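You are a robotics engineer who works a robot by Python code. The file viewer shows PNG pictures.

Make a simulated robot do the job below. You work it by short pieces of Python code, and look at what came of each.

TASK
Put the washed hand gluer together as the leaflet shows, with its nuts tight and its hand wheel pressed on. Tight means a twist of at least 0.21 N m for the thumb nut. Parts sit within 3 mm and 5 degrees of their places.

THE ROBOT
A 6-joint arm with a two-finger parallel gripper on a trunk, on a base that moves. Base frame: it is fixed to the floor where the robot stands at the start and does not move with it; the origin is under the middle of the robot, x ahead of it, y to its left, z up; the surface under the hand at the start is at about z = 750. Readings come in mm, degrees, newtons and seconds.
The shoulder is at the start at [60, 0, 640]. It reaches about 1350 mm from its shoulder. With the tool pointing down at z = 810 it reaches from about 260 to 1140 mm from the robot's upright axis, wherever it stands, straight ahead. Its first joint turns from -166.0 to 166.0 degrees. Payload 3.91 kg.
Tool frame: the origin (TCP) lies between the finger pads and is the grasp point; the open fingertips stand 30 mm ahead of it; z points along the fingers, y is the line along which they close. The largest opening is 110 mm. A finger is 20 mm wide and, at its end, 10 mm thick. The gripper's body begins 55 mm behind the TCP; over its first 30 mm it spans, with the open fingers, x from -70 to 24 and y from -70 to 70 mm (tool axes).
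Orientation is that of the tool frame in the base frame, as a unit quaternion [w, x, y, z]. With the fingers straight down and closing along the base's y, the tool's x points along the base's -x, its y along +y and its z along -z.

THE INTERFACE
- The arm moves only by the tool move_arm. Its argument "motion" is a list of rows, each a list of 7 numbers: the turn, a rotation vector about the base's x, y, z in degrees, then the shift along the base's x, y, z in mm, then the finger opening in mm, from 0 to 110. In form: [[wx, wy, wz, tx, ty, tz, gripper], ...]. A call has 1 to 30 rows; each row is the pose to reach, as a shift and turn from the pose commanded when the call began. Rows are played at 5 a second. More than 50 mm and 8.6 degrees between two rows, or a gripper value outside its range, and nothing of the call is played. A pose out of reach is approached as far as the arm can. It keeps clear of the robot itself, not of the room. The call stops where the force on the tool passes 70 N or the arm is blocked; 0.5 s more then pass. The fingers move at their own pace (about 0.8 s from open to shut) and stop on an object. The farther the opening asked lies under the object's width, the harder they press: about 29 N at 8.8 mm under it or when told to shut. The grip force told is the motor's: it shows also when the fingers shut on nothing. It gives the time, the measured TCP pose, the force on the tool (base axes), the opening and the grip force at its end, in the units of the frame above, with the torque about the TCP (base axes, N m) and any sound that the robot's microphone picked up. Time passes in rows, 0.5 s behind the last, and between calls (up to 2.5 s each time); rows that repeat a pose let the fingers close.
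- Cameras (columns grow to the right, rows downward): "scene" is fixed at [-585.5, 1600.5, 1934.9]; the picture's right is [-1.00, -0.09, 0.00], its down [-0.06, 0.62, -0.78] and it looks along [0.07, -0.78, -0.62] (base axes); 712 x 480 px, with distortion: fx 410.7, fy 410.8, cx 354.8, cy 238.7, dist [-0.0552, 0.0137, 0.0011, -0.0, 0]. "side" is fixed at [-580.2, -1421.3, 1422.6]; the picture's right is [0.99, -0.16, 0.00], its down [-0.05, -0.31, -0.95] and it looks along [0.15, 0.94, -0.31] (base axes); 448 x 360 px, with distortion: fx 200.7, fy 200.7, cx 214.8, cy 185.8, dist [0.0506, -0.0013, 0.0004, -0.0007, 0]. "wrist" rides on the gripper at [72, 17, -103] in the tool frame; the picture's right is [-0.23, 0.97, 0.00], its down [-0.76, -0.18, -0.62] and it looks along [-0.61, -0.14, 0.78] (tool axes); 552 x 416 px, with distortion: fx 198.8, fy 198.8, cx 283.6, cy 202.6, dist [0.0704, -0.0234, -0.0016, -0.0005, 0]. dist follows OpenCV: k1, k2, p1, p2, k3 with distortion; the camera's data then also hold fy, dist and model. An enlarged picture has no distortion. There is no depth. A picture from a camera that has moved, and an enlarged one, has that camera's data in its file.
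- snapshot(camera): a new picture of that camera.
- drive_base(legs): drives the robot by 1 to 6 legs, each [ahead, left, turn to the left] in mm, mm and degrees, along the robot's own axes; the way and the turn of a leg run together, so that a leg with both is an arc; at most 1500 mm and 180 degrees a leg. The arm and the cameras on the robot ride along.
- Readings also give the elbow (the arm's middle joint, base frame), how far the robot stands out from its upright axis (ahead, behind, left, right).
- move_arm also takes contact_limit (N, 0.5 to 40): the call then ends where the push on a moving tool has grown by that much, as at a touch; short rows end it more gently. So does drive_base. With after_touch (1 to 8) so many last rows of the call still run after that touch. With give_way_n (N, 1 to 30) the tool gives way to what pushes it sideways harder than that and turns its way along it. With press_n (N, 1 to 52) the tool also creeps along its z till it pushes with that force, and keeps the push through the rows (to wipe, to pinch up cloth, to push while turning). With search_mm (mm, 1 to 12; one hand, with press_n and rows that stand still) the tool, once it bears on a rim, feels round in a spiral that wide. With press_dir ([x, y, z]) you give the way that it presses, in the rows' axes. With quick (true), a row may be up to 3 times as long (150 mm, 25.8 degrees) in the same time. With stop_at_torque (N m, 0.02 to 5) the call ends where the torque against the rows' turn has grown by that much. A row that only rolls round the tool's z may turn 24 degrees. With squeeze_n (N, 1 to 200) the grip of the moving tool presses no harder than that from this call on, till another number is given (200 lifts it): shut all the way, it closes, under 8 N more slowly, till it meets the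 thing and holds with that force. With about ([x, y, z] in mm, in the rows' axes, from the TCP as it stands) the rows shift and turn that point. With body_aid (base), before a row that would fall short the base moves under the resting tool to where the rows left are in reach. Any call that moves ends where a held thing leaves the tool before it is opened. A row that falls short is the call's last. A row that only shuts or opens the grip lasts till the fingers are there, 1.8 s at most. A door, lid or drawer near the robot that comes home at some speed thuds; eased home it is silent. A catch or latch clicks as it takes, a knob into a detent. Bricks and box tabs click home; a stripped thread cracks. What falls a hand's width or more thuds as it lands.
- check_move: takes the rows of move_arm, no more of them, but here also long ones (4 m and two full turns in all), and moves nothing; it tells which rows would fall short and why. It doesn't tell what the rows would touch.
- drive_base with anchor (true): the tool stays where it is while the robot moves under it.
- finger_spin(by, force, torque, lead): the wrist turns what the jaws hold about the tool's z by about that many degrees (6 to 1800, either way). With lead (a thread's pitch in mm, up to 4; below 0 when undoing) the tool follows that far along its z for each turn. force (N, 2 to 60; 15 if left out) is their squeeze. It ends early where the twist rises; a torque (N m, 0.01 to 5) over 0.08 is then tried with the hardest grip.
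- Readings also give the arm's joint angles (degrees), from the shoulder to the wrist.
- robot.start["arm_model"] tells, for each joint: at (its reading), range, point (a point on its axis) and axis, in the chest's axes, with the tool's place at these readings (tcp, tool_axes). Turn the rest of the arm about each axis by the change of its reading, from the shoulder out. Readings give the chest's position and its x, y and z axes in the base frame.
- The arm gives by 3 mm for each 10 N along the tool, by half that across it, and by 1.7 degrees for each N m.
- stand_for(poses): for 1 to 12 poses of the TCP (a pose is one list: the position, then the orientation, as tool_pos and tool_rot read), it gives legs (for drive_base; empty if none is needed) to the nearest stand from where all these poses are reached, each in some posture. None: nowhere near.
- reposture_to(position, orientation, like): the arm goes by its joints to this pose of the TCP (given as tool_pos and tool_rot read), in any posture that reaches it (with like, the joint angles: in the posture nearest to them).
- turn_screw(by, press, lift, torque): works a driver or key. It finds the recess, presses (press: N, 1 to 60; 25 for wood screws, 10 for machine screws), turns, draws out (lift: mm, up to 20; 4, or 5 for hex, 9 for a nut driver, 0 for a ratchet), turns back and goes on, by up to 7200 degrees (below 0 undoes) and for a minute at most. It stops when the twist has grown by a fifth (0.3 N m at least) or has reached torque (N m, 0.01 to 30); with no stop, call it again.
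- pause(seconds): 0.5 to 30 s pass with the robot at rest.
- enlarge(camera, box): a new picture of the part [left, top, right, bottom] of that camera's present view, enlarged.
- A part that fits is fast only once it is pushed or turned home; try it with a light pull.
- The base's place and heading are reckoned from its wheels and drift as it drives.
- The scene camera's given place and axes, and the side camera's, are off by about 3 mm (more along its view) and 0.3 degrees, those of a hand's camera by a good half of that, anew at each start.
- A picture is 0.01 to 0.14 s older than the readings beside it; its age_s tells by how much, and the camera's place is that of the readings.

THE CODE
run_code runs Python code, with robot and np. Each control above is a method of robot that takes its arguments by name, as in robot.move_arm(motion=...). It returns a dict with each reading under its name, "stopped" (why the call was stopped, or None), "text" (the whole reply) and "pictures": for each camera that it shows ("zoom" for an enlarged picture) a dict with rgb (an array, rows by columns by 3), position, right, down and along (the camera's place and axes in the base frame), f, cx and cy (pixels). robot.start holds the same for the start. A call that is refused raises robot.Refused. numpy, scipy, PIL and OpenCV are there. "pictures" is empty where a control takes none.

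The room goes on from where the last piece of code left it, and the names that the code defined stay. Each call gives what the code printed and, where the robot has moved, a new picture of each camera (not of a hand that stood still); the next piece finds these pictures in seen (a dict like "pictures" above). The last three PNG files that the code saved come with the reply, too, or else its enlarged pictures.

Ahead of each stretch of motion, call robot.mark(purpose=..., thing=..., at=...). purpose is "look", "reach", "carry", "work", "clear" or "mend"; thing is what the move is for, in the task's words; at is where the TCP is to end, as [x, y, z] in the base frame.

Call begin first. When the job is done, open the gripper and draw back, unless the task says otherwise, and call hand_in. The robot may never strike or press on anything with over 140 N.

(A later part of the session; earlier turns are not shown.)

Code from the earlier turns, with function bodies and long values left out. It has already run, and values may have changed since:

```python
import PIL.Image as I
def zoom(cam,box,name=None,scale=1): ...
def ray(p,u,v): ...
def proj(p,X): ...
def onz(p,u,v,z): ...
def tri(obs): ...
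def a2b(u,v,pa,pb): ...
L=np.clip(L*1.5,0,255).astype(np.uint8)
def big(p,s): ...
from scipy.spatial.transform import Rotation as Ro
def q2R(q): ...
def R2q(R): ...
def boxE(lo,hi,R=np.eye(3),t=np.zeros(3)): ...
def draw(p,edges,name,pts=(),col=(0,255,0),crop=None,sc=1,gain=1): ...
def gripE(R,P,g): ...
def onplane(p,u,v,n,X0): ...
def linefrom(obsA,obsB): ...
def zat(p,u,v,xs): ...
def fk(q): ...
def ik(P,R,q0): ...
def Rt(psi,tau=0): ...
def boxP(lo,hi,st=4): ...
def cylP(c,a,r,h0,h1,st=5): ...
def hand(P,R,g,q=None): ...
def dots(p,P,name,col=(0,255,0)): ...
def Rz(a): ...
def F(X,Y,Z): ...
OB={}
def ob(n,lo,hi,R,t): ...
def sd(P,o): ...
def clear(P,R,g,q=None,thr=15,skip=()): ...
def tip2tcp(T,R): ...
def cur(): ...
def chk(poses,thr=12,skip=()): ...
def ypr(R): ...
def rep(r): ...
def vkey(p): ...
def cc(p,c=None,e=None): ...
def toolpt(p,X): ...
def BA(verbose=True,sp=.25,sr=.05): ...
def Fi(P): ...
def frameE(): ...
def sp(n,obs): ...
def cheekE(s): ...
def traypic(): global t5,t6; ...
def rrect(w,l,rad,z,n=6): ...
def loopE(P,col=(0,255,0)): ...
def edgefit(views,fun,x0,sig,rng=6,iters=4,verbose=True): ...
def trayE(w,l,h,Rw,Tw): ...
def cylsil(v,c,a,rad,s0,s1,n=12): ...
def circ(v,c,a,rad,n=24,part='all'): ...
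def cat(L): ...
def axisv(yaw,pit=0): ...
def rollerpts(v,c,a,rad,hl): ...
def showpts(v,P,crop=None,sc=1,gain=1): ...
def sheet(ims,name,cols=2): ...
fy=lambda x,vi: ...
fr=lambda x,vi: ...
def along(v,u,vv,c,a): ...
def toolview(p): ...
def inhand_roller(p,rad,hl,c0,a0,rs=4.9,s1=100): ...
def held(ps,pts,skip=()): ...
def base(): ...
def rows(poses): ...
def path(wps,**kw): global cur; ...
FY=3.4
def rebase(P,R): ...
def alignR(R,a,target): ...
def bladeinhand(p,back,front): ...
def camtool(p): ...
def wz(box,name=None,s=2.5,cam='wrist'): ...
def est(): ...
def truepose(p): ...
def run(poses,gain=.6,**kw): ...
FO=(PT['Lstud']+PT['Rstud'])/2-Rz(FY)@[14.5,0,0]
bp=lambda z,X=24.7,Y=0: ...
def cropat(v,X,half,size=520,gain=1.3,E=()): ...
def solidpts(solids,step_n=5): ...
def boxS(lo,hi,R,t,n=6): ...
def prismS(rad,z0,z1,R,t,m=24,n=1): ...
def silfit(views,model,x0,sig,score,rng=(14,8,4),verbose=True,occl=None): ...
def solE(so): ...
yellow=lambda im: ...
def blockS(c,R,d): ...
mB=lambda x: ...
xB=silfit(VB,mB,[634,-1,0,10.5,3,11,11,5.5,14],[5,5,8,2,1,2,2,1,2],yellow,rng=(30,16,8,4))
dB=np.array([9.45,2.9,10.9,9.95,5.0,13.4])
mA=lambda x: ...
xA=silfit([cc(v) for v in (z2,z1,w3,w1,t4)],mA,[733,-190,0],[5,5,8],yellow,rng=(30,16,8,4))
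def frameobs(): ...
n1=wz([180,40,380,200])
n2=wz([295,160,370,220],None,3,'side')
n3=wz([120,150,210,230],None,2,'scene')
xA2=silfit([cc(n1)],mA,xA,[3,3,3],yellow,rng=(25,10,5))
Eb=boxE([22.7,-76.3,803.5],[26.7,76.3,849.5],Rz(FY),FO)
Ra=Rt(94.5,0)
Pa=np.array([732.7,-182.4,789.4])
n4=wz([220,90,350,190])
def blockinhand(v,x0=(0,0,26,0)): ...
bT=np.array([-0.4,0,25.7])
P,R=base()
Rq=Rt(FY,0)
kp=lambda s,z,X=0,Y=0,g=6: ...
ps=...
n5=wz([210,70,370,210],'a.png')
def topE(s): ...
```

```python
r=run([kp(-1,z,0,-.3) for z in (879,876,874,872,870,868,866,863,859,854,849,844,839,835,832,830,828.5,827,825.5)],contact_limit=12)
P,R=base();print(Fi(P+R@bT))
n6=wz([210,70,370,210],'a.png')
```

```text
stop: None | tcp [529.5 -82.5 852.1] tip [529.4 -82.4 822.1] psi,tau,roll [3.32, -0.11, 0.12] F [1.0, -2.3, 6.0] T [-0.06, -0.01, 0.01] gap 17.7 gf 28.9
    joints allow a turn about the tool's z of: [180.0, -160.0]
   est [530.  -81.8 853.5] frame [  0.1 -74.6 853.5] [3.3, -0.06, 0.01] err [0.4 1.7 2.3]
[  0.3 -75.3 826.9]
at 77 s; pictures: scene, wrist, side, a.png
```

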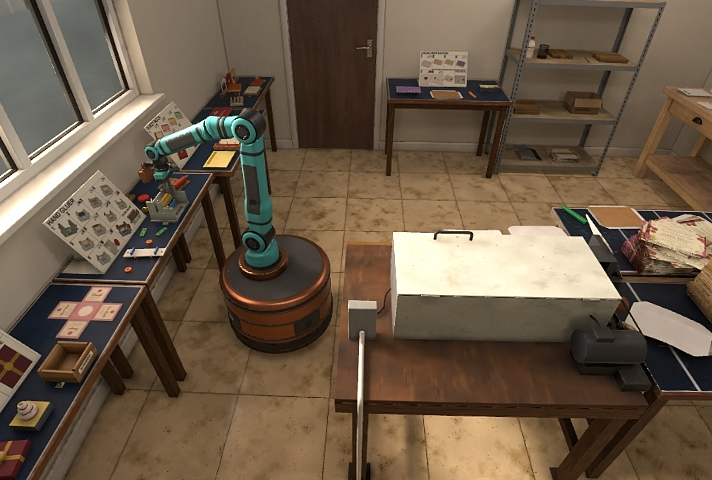

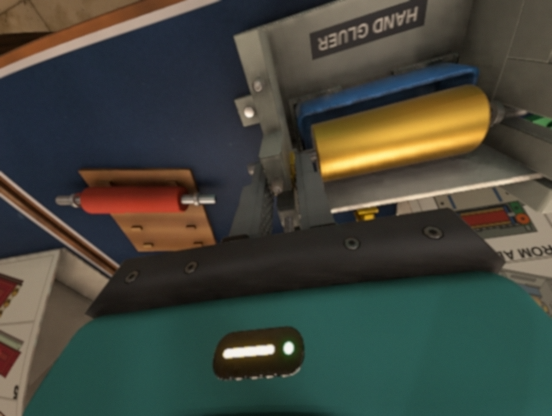

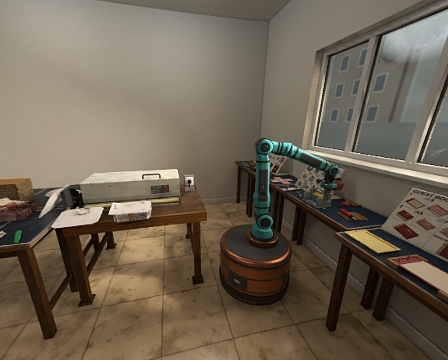

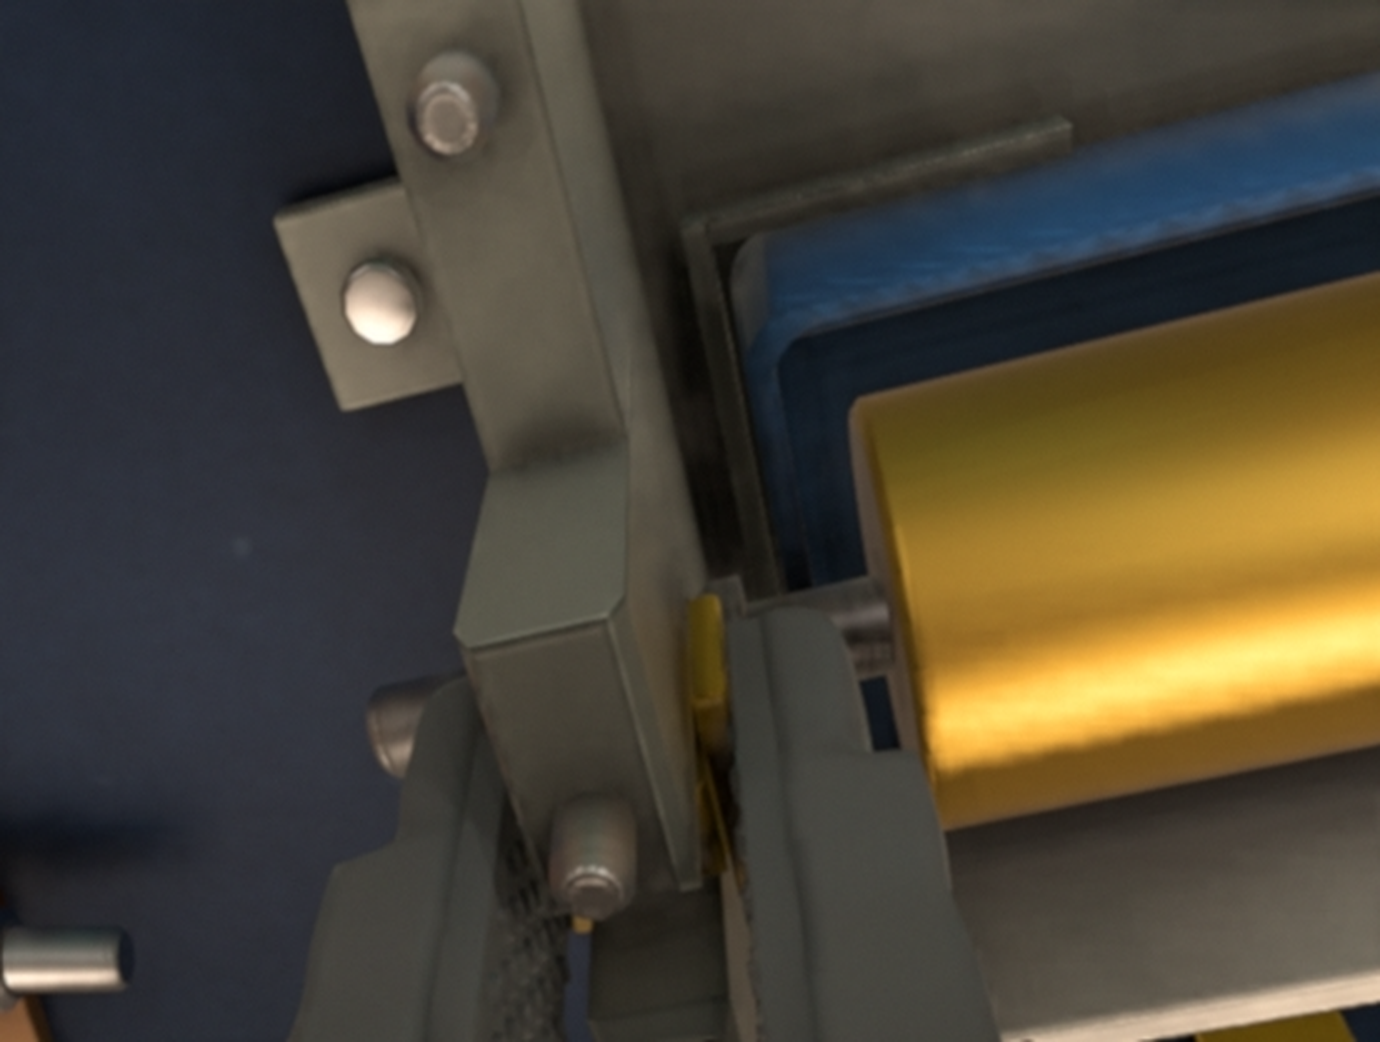

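```python
P,R=base();P=P+[0,-.7,.8]
robot.mark(purpose='clear',thing='yellow spacer block',at=(P+[0,0,75]).tolist())
r=run([(P,R,25)])
P,R=base()
Ra=Rt(-90.15,0);Pa=np.array([639,1.9,789.4])
ps=path([(P+[0,0,78],R,25),(np.array([600,-40,945]),Rt(-45,0),32),(Pa+[0,0,120],Rt(-86,0),36),(Pa+[0,0,36],Ra,36)],v=36,blend=10);chk(ps,14)
print(clear(Pa,Ra,32,None,25,('blockB',)))
robot.mark(purpose='reach',thing='second yellow spacer block',at=Pa.tolist())
r=run(ps)
n7=wz([180,40,380,200])
xB2=silfit([cc(n7)],mA,xB[:3],[3,3,3],yellow,rng=(25,10,5))
n2=wz([295,160,370,220],None,3,'side')
sheet([cropat(n7,[639,2,764],30,700,E=solE(mA(xB2))),cropat(n2,F(0,-76,830),50,700,E=solE(blockS(F(0,-76,828),Rz(FY+90),dB)))],'a.png',2)
```

```text
stop: None | tcp [529.3 -83.  851.3] tip [529.2 -82.9 821.3] psi,tau,roll [3.32, -0.11, 0.12] F [0.2, 0.1, 0.1] T [-0.01, -0.03, 0.01] gap 24.8 gf 0.1
    joints allow a turn about the tool's z of: [180.0, -150.0]
   est [529.2 -82.4 850.4] frame [ -0.7 -75.2 850.4] [3.31, -0.11, -0.04] err [-0.6  0.8 -3. ]
rows 18 q end [ -0.2   2.2   0.  114.1  -0.   63.8  90.3] near {'fing/cheekR': (6.0, 0), 'fing/studR': (9.2, 0), 'fing/pinR': (9.0, 0), 'fing/yel': (12.8, 0), 'fing/yel2': (7.6, 0), 'fing/blade': (13.0, 0)}
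{'body/leaf': 20.1, 'ring/leaf': 23.7, 'cam/leaf': 9.7, 'fing/table': 9.4}
stop: None | tcp [639.6  -0.2 825.2] tip [639.6  -0.4 795.2] psi,tau,roll [-90.0, 0.41, 0.08] F [0.9, -0.9, 0.7] T [-0.03, -0.03, 0.0] gap 35.9 gf 0.0
    joints allow a turn about the tool's z of: [80.0, -260.0]
   est [639.6  -0.7 825.2] frame [114.3  -0.2 825.2] [-89.96, 0.25, 0.04] err [ 0.6 -2.6 -0.2]
[639.66, 1.68, 0.02] sd [0.05, 0.05, 0.24] rms 0.76 [69]
at 82 s; pictures: scene, wrist, side, a.png
```

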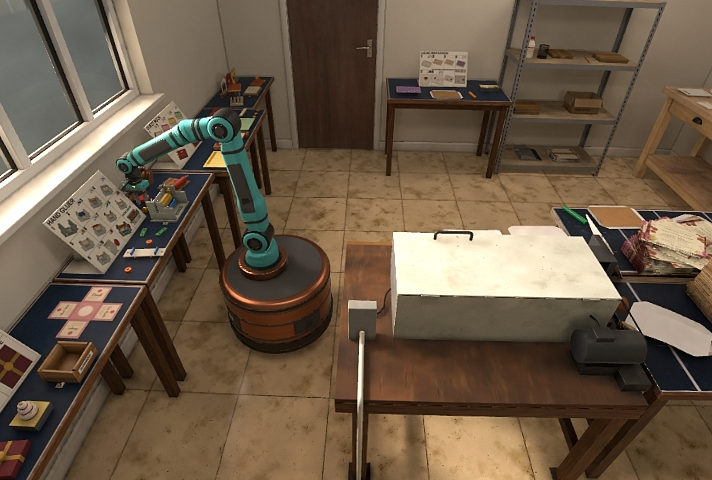

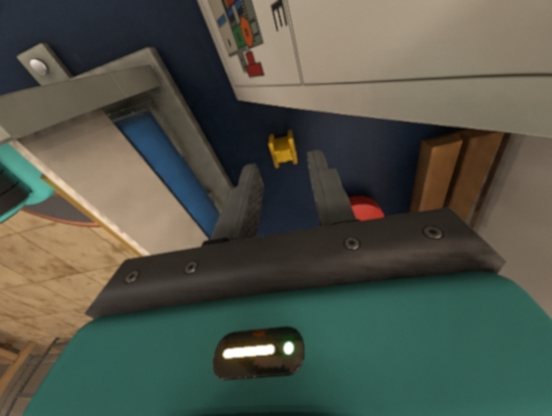

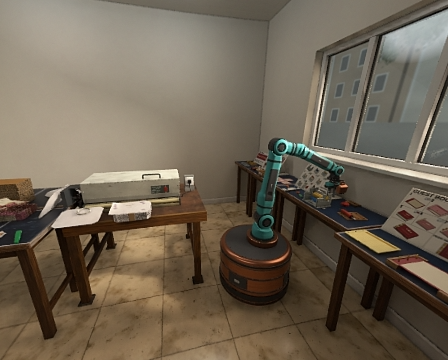

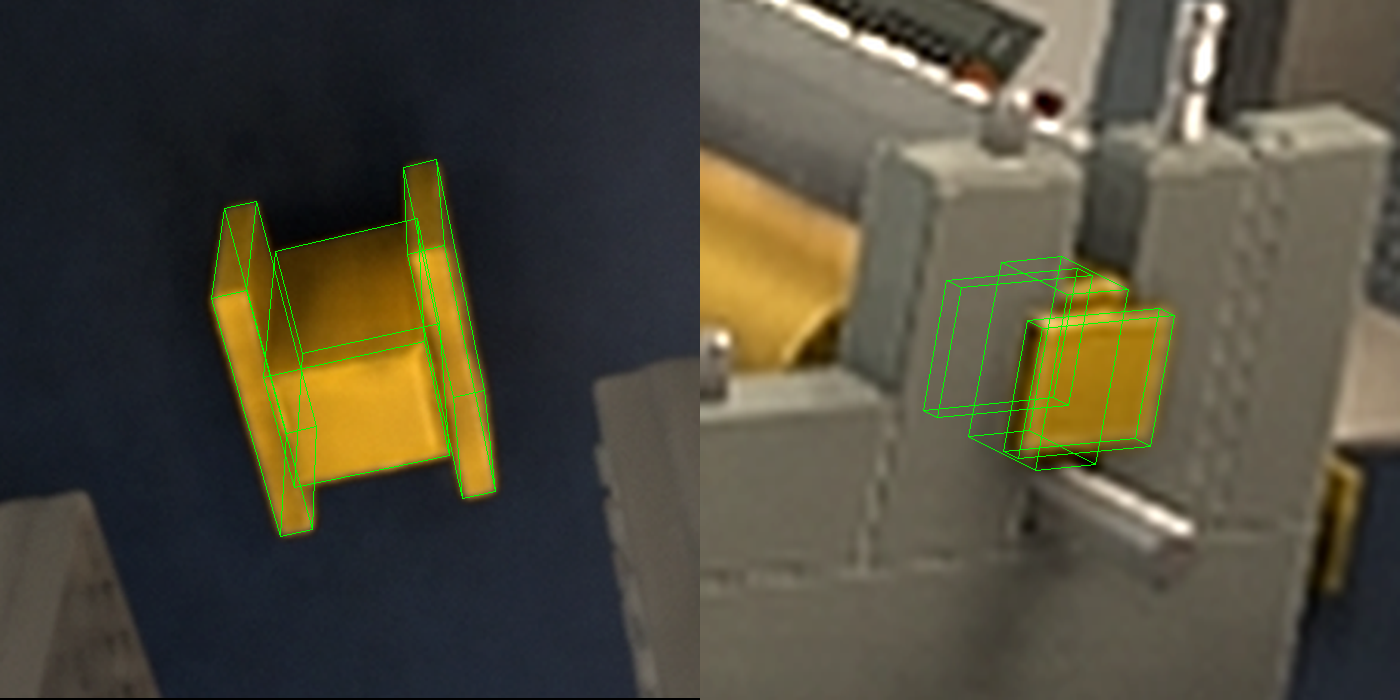

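```python
Ra=Rt(-90,0);Pa=np.array([639.4,1.7,789.6])
ps=path([(Pa,Ra,32)],v=16)
r=run(ps+[(Pa,Ra,20),(Pa,Ra,6),(Pa,Ra,6)])
n8=wz([220,110,350,210]);bB=blockinhand(n8)
```

```text
stop: None | tcp [640.    1.3 787. ] tip [639.9   1.4 757. ] psi,tau,roll [-90.0, -0.24, -0.24] F [0.4, -1.8, 1.5] T [0.0, 0.0, -0.01] gap 17.7 gf 28.9
    mean force: [-0.15, 0.08, 0.11] / joints allow a turn about the tool's z of: [80.0, -260.0]
   est [639.8   2.1 787.8] frame [114.7   2.6 787.8] [-89.97, -0.22, -0.28] err [ 0.4  0.4 -1.8]
[-0.72, 0.02, 26.13, -0.12] sd [0.2, 0.07, 0.34, 0.35] rms 0.98 [45]
at 84 s; pictures: scene, wrist, side, a.png
```

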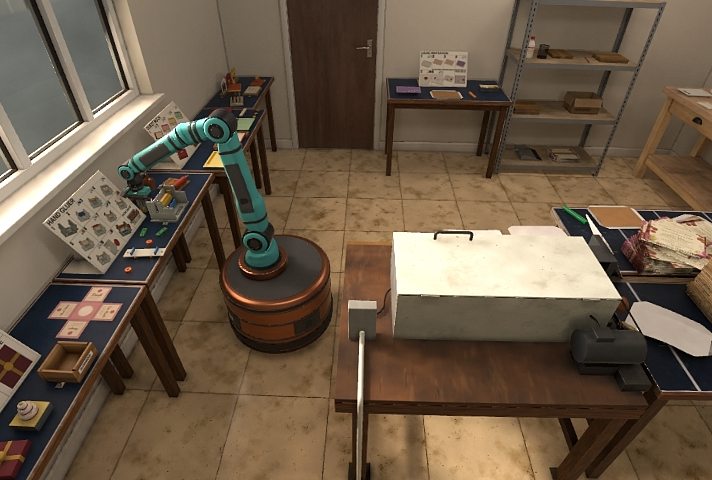

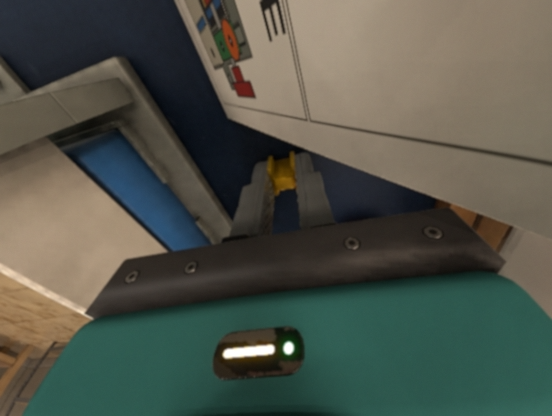

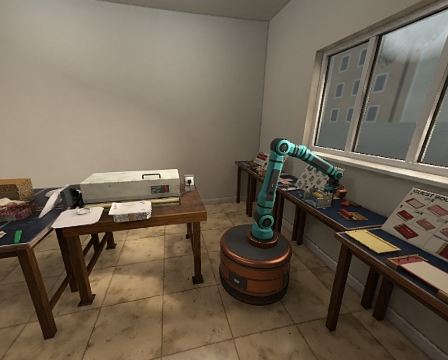

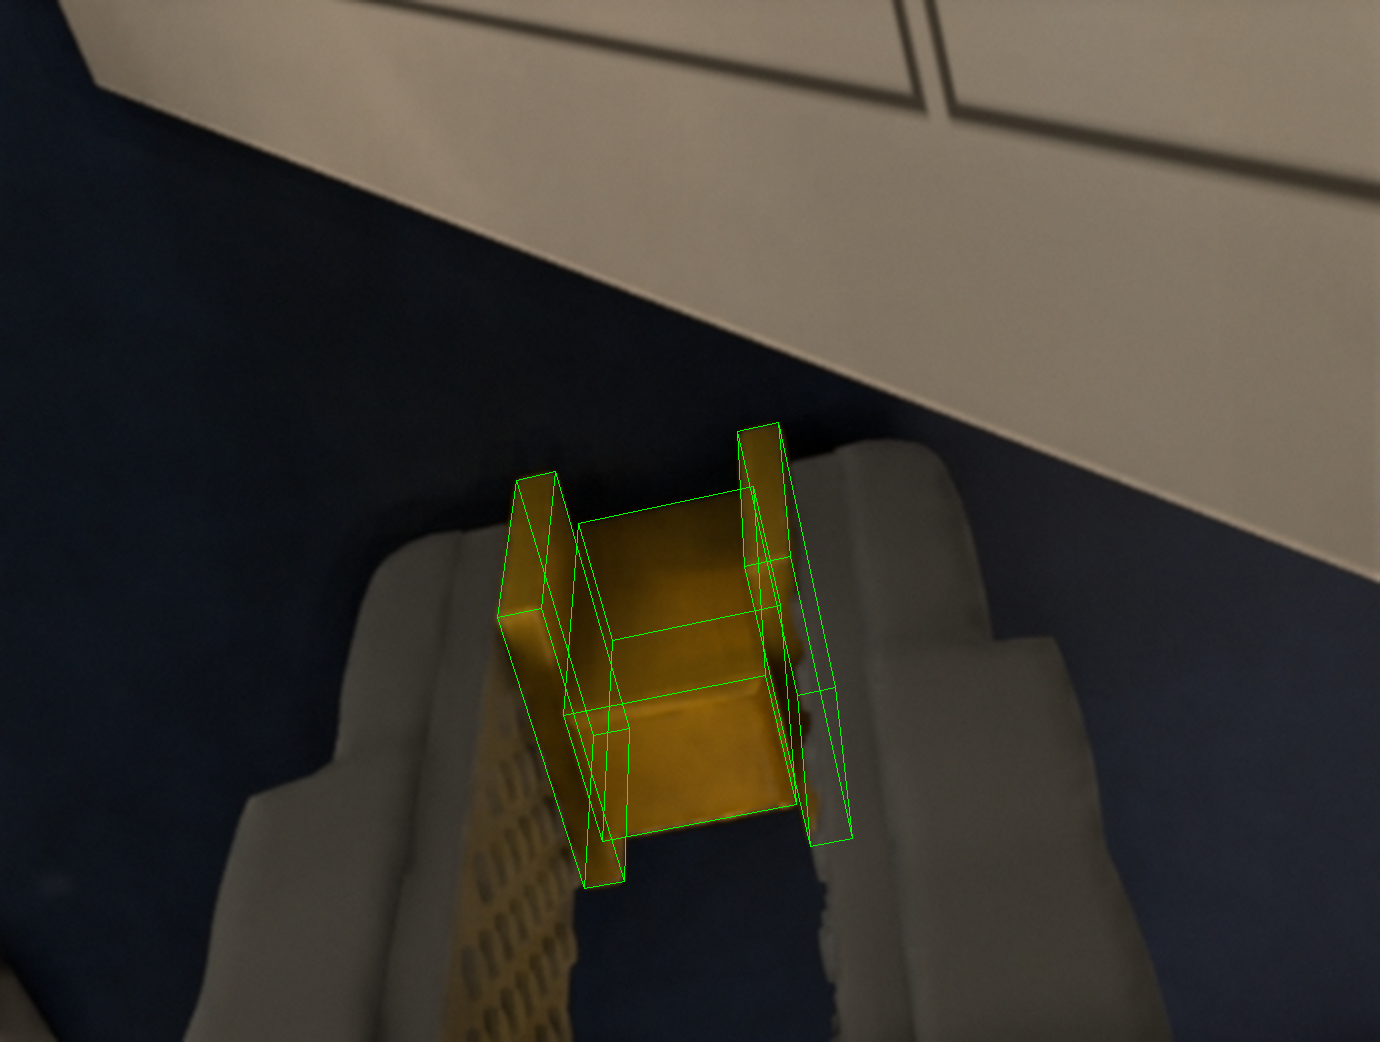

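```python
OB.pop('blockB');bT=np.array([-0.3,0,25.4])
P,R=base()
ps=path([(P+[0,-2,60],R,6),(P+[-15,5,145],Rt(-75,0),6),(kp(1,922)[0]+[15,-8,0],Rt(-8,0),6),kp(1,903),kp(1,883)],v=36,blend=10);chk(ps,12)
held(ps,boxP([-11,-9.5,-13.5],[11,9.5,13.5],2)+bT,('table',))
robot.mark(purpose='carry',thing='second yellow spacer block',at=kp(1,828)[0].tolist())
r=run(ps)
o1=wz([210,70,370,210]);o2=wz([280,0,552,190],'b.png')
draw(cc(o1),topE(1),'a.png')
```

```text
rows 16 q end [ -8.4 -11.2   0.  118.4  -0.   72.8   5. ] near {'fing/studL': (1.8, 15), 'fing/pinL': (8.5, 15)}
held near {'studL': (0.5, 15), 'cheekL': (7.5, 15), 'pinL': (0.5, 15), 'blade': (23.5, 15)}
stop: None | tcp [519.8  67.8 909.3] tip [519.7  67.8 879.3] psi,tau,roll [3.09, -0.11, 0.0] F [0.2, -0.8, 0.0] T [0.0, 0.02, 0.01] gap 17.7 gf 29.0
    joints allow a turn about the tool's z of: [160.0, -170.0]
   est [519.5  67.2 908.6] frame [ -1.6  74.7 908.6] [3.07, -0.22, 0.05] err [-1.2 -1.3  0.2]
at 88 s; pictures: scene, wrist, side, b.png, a.png
```

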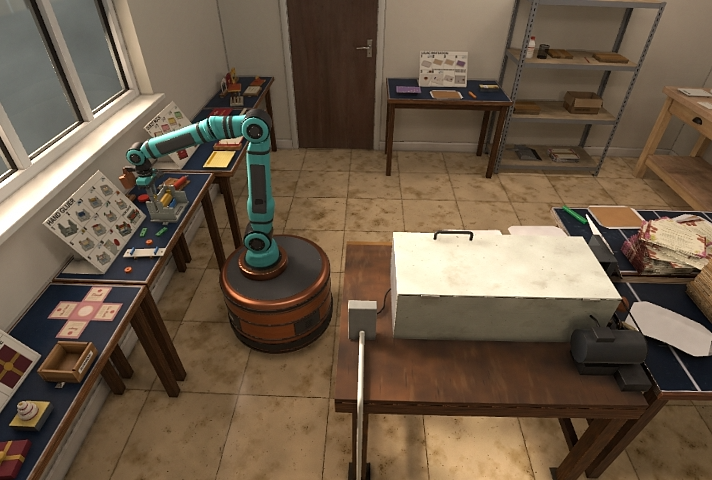

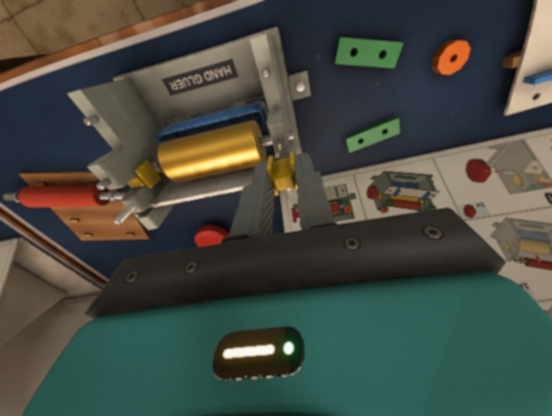

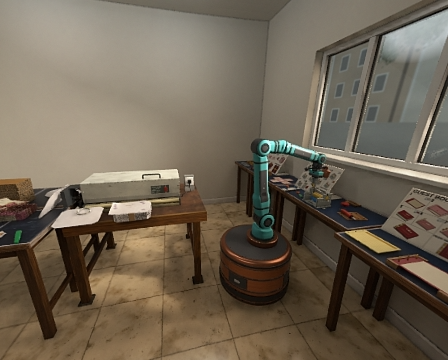

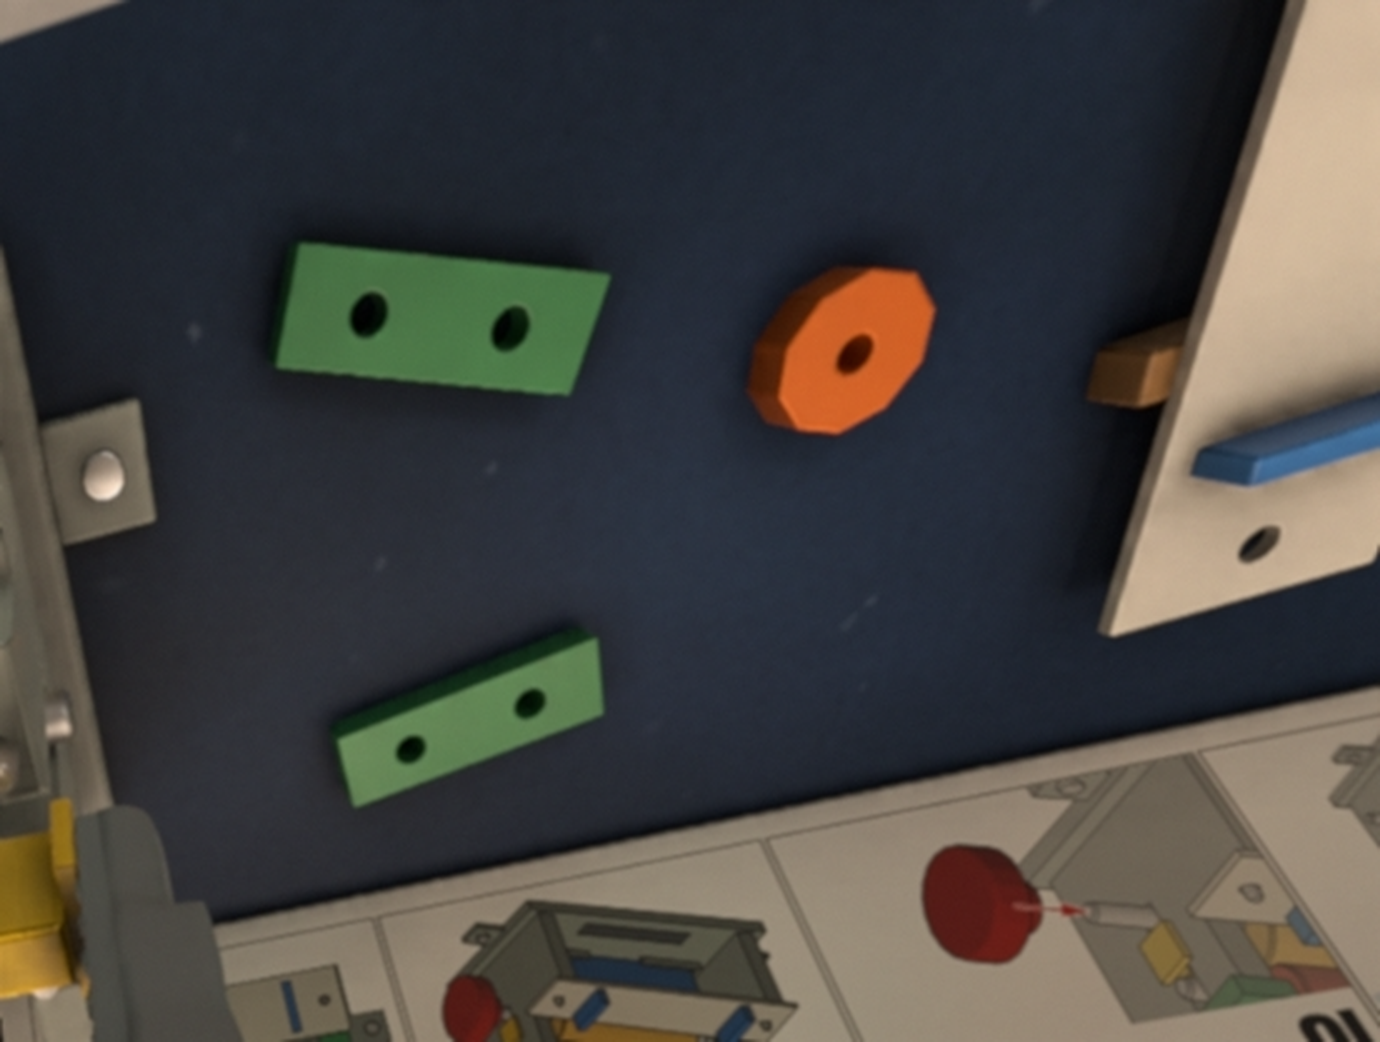

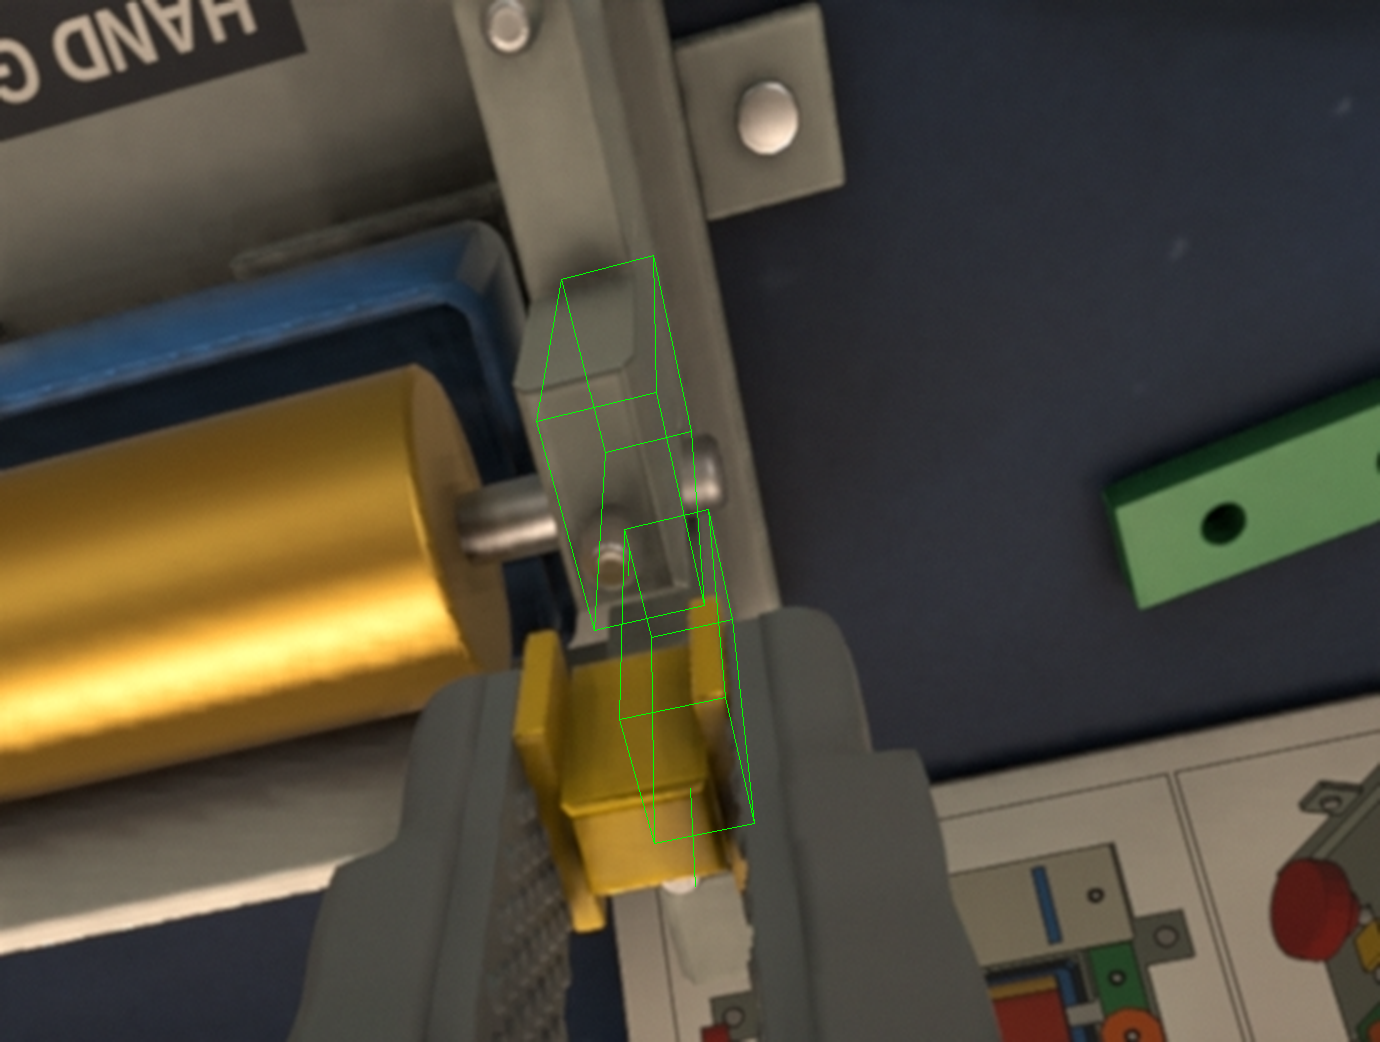

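```python
Pb,_=base();b0=Fi(Pb+Rq@bT);print(b0)
X0,Y0=b0[0]+.1,b0[1]-76-.5
r=run([kp(1,z,X0,Y0) for z in (879,876,874,872,870,868,866,863,859,854,849,844,839,835,832,830,828.5,827,826)],contact_limit=12)
P,R=base();print(Fi(P+R@bT))
o3=wz([210,70,370,210],'a.png');o4=wz([280,0,552,200])
```

```text
[ -0.8  75.2 883.1]
stop: None | tcp [521.3  68.6 853.2] tip [521.4  68.7 823.2] psi,tau,roll [3.67, 0.23, 0.11] F [-0.2, 0.4, 3.3] T [0.01, 0.02, 0.03] gap 17.7 gf 28.8
    joints allow a turn about the tool's z of: [160.0, -170.0]
   est [520.7  68.3 853.5] frame [ -0.2  75.8 853.5] [3.55, 0.31, 0.1] err [0.7 1.1 2.1]
[ -0.2  75.4 827.3]
at 92 s; pictures: scene, wrist, side, a.png
```

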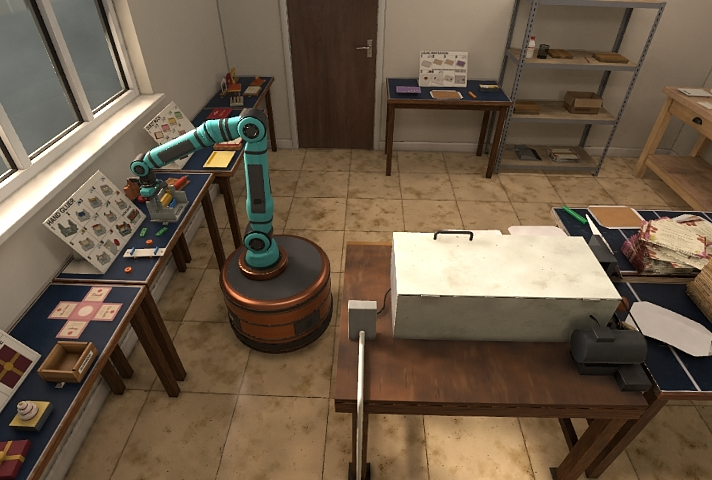

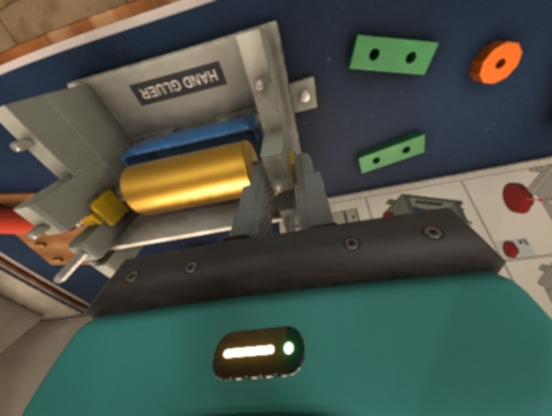

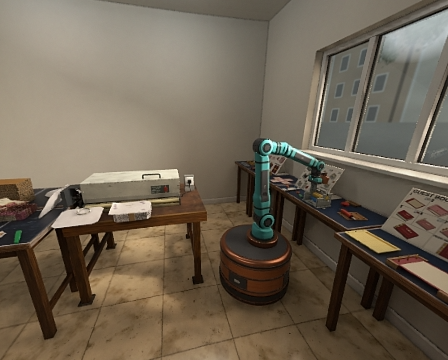

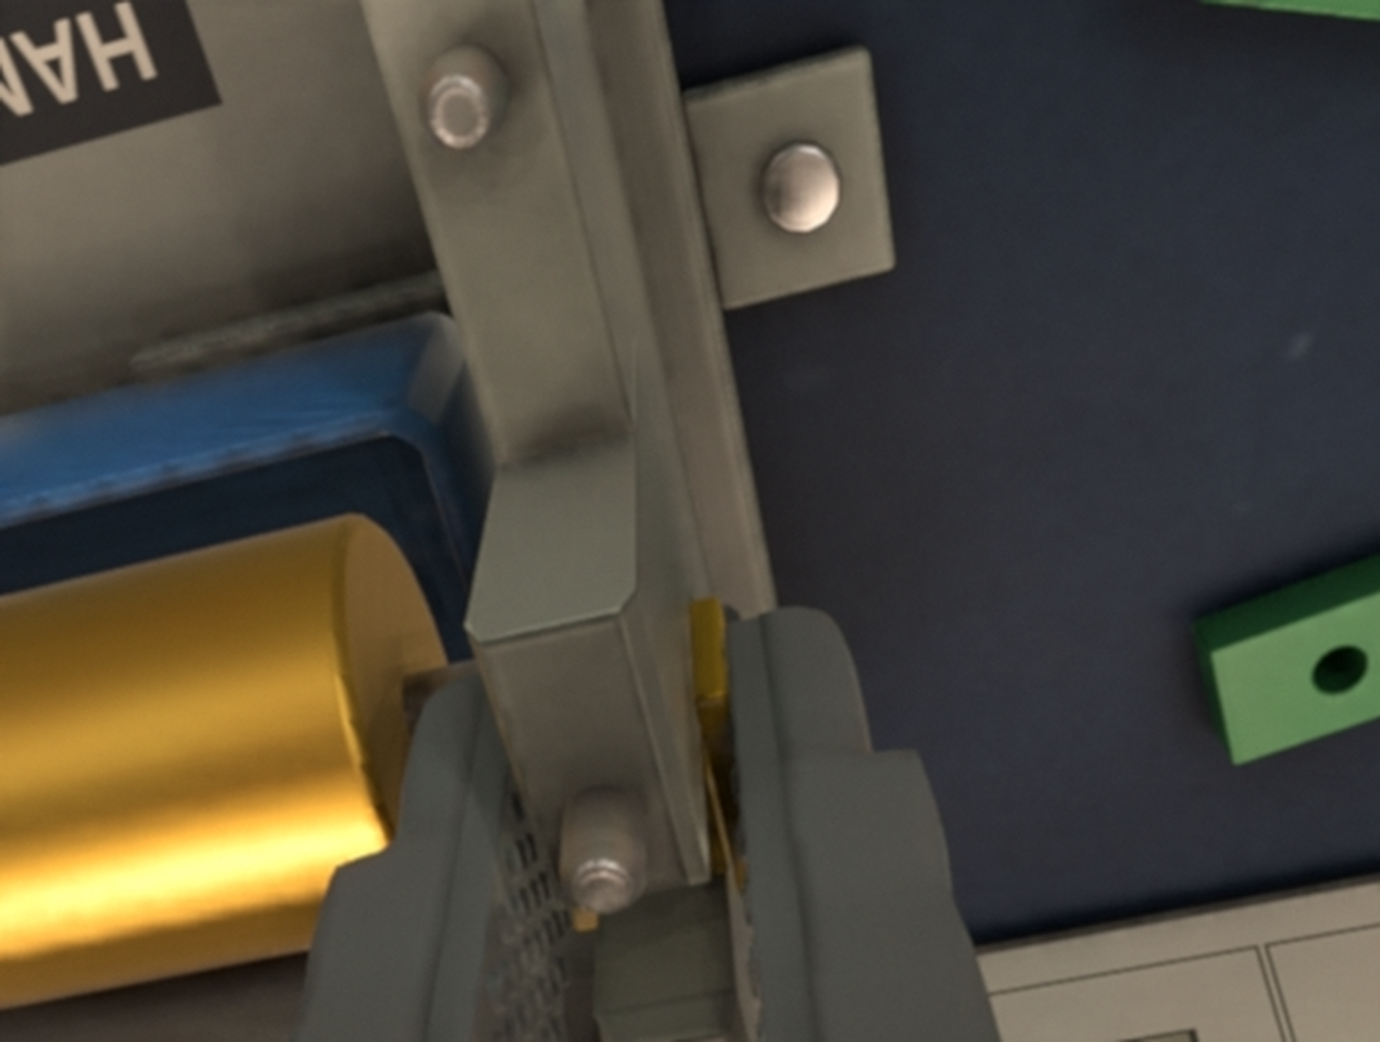

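```python
P,R=base();P=P+[0,0,.8]
robot.mark(purpose='clear',thing='second yellow spacer block',at=(P+[0,0,75]).tolist())
r=run([(P,R,25)])
P,R=base()
Ra=Rt(81.2,0);Pa=np.array([568.7,-257.3,771.2-5+30])
ps=path([(P+[0,0,80],R,25),(np.array([545,-110,950]),Rt(50,0),40),(Pa+[0,15,110],Rt(78,0),46),(Pa+[0,0,40],Ra,46)],v=40,blend=12);chk(ps,14)
robot.mark(purpose='reach',thing='red pressure roller',at=Pa.tolist())
r=run(ps)
p1=wz([180,0,400,200]);Vr=[cc(p1),cc(n2)]
xr2=edgefit(Vr,fr,[568.7,-257.3,771.2,-8.8,14.85,49.5],[3,3,.3,2,.1,.2],rng=14,verbose=False);xr2=edgefit(Vr,fr,xr2,[3,3,.3,2,.1,.2],rng=5)
showpts(Vr[0],fr(xr2,0)[0]).save('a.png')
```

```text
stop: None | tcp [520.8  68.  854.4] tip [521.   68.1 824.4] psi,tau,roll [3.44, 0.35, 0.22] F [0.1, 1.0, 0.9] T [-0.02, 0.0, -0.02] gap 24.7 gf 0.1
    joints allow a turn about the tool's z of: [160.0, -170.0]
   est [521.1  67.7 854.1] frame [  0.1  75.2 854.1] [3.49, 0.41, 0.18] err [ 0.6 -0.1  0.7]
rows 15 q end [  26.8    0.9    0.   114.2   -0.    64.8 -108. ] near {'fing/cheekL': (5.8, 0), 'fing/studL': (8.9, 0), 'fing/pinL': (8.8, 0), 'fing/yel2': (12.0, 0), 'fing/blade': (12.5, 0)}
stop: None | tcp [ 567.7 -257.   835.5] tip [ 567.6 -256.9  805.5] psi,tau,roll [81.24, 0.15, 0.17] F [-0.4, 0.4, 0.6] T [0.01, -0.01, 0.01] gap 45.8 gf 0.0
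    joints allow a turn about the tool's z of: [280.0, -60.0]
   est [ 566.4 -257.4  835.6] frame [  26.  -252.1  835.6] [81.27, 0.11, 0.19] err [-2.3 -0.1 -0.6]
[567.45, -257.72, 772.16, -9.07, 14.89, 48.32] sd [0.09, 0.21, 0.22, 0.13, 0.06, 0.2] rms px 1.89 n 89
at 97 s; pictures: scene, wrist, side, a.png
```

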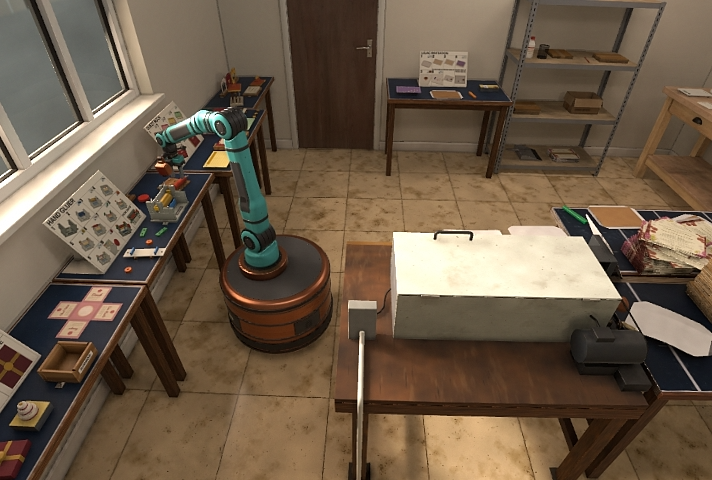

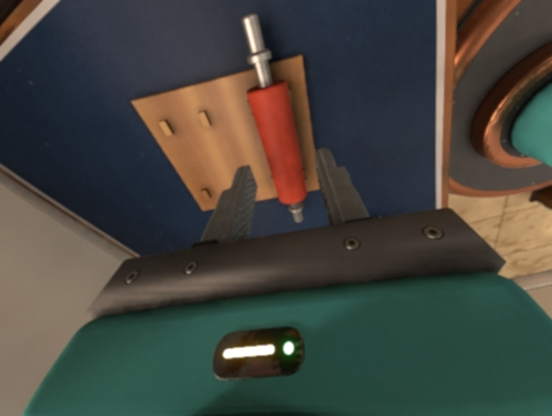

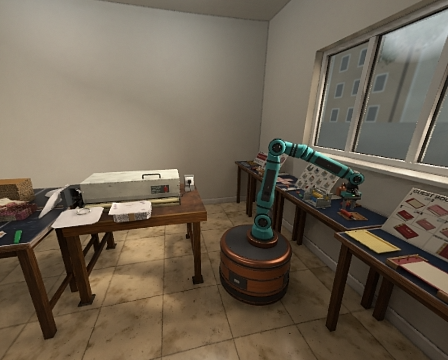

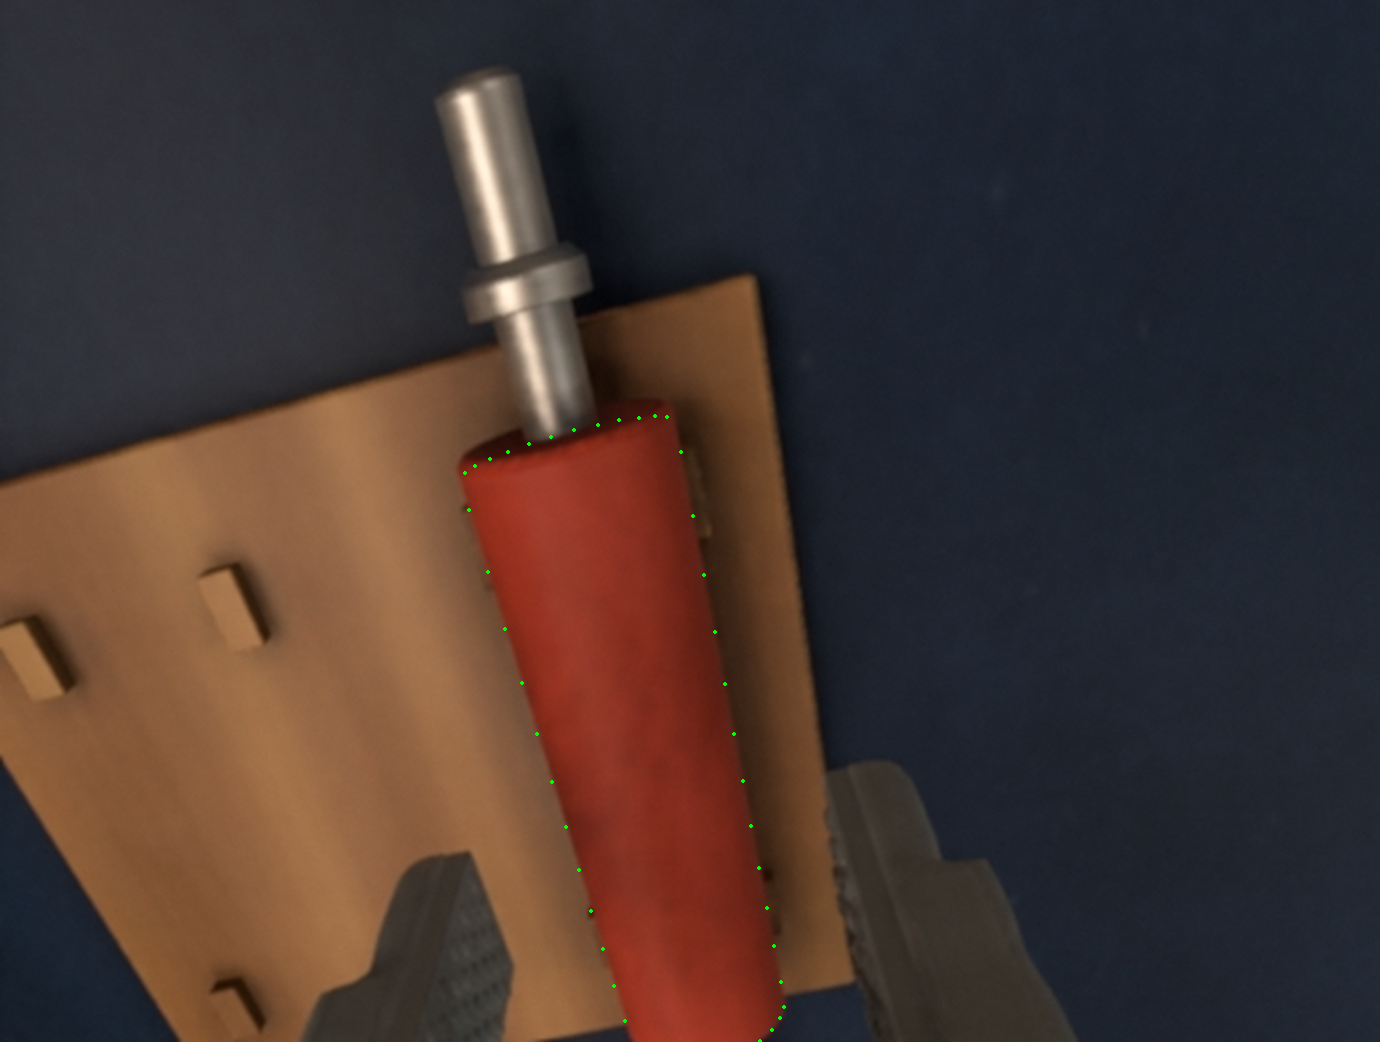

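```python
print(type(L))
try:
    im=L if hasattr(L,'save') else I.fromarray(L)
    print(im.size); im.save('leaf.png')
except Exception as e: print(e)
v=wz([130,0,400,220],'w.png')
```

```text
<class 'numpy.ndarray'>
(1800, 1500)
at 97 s; pictures: leaf.png, w.png
```

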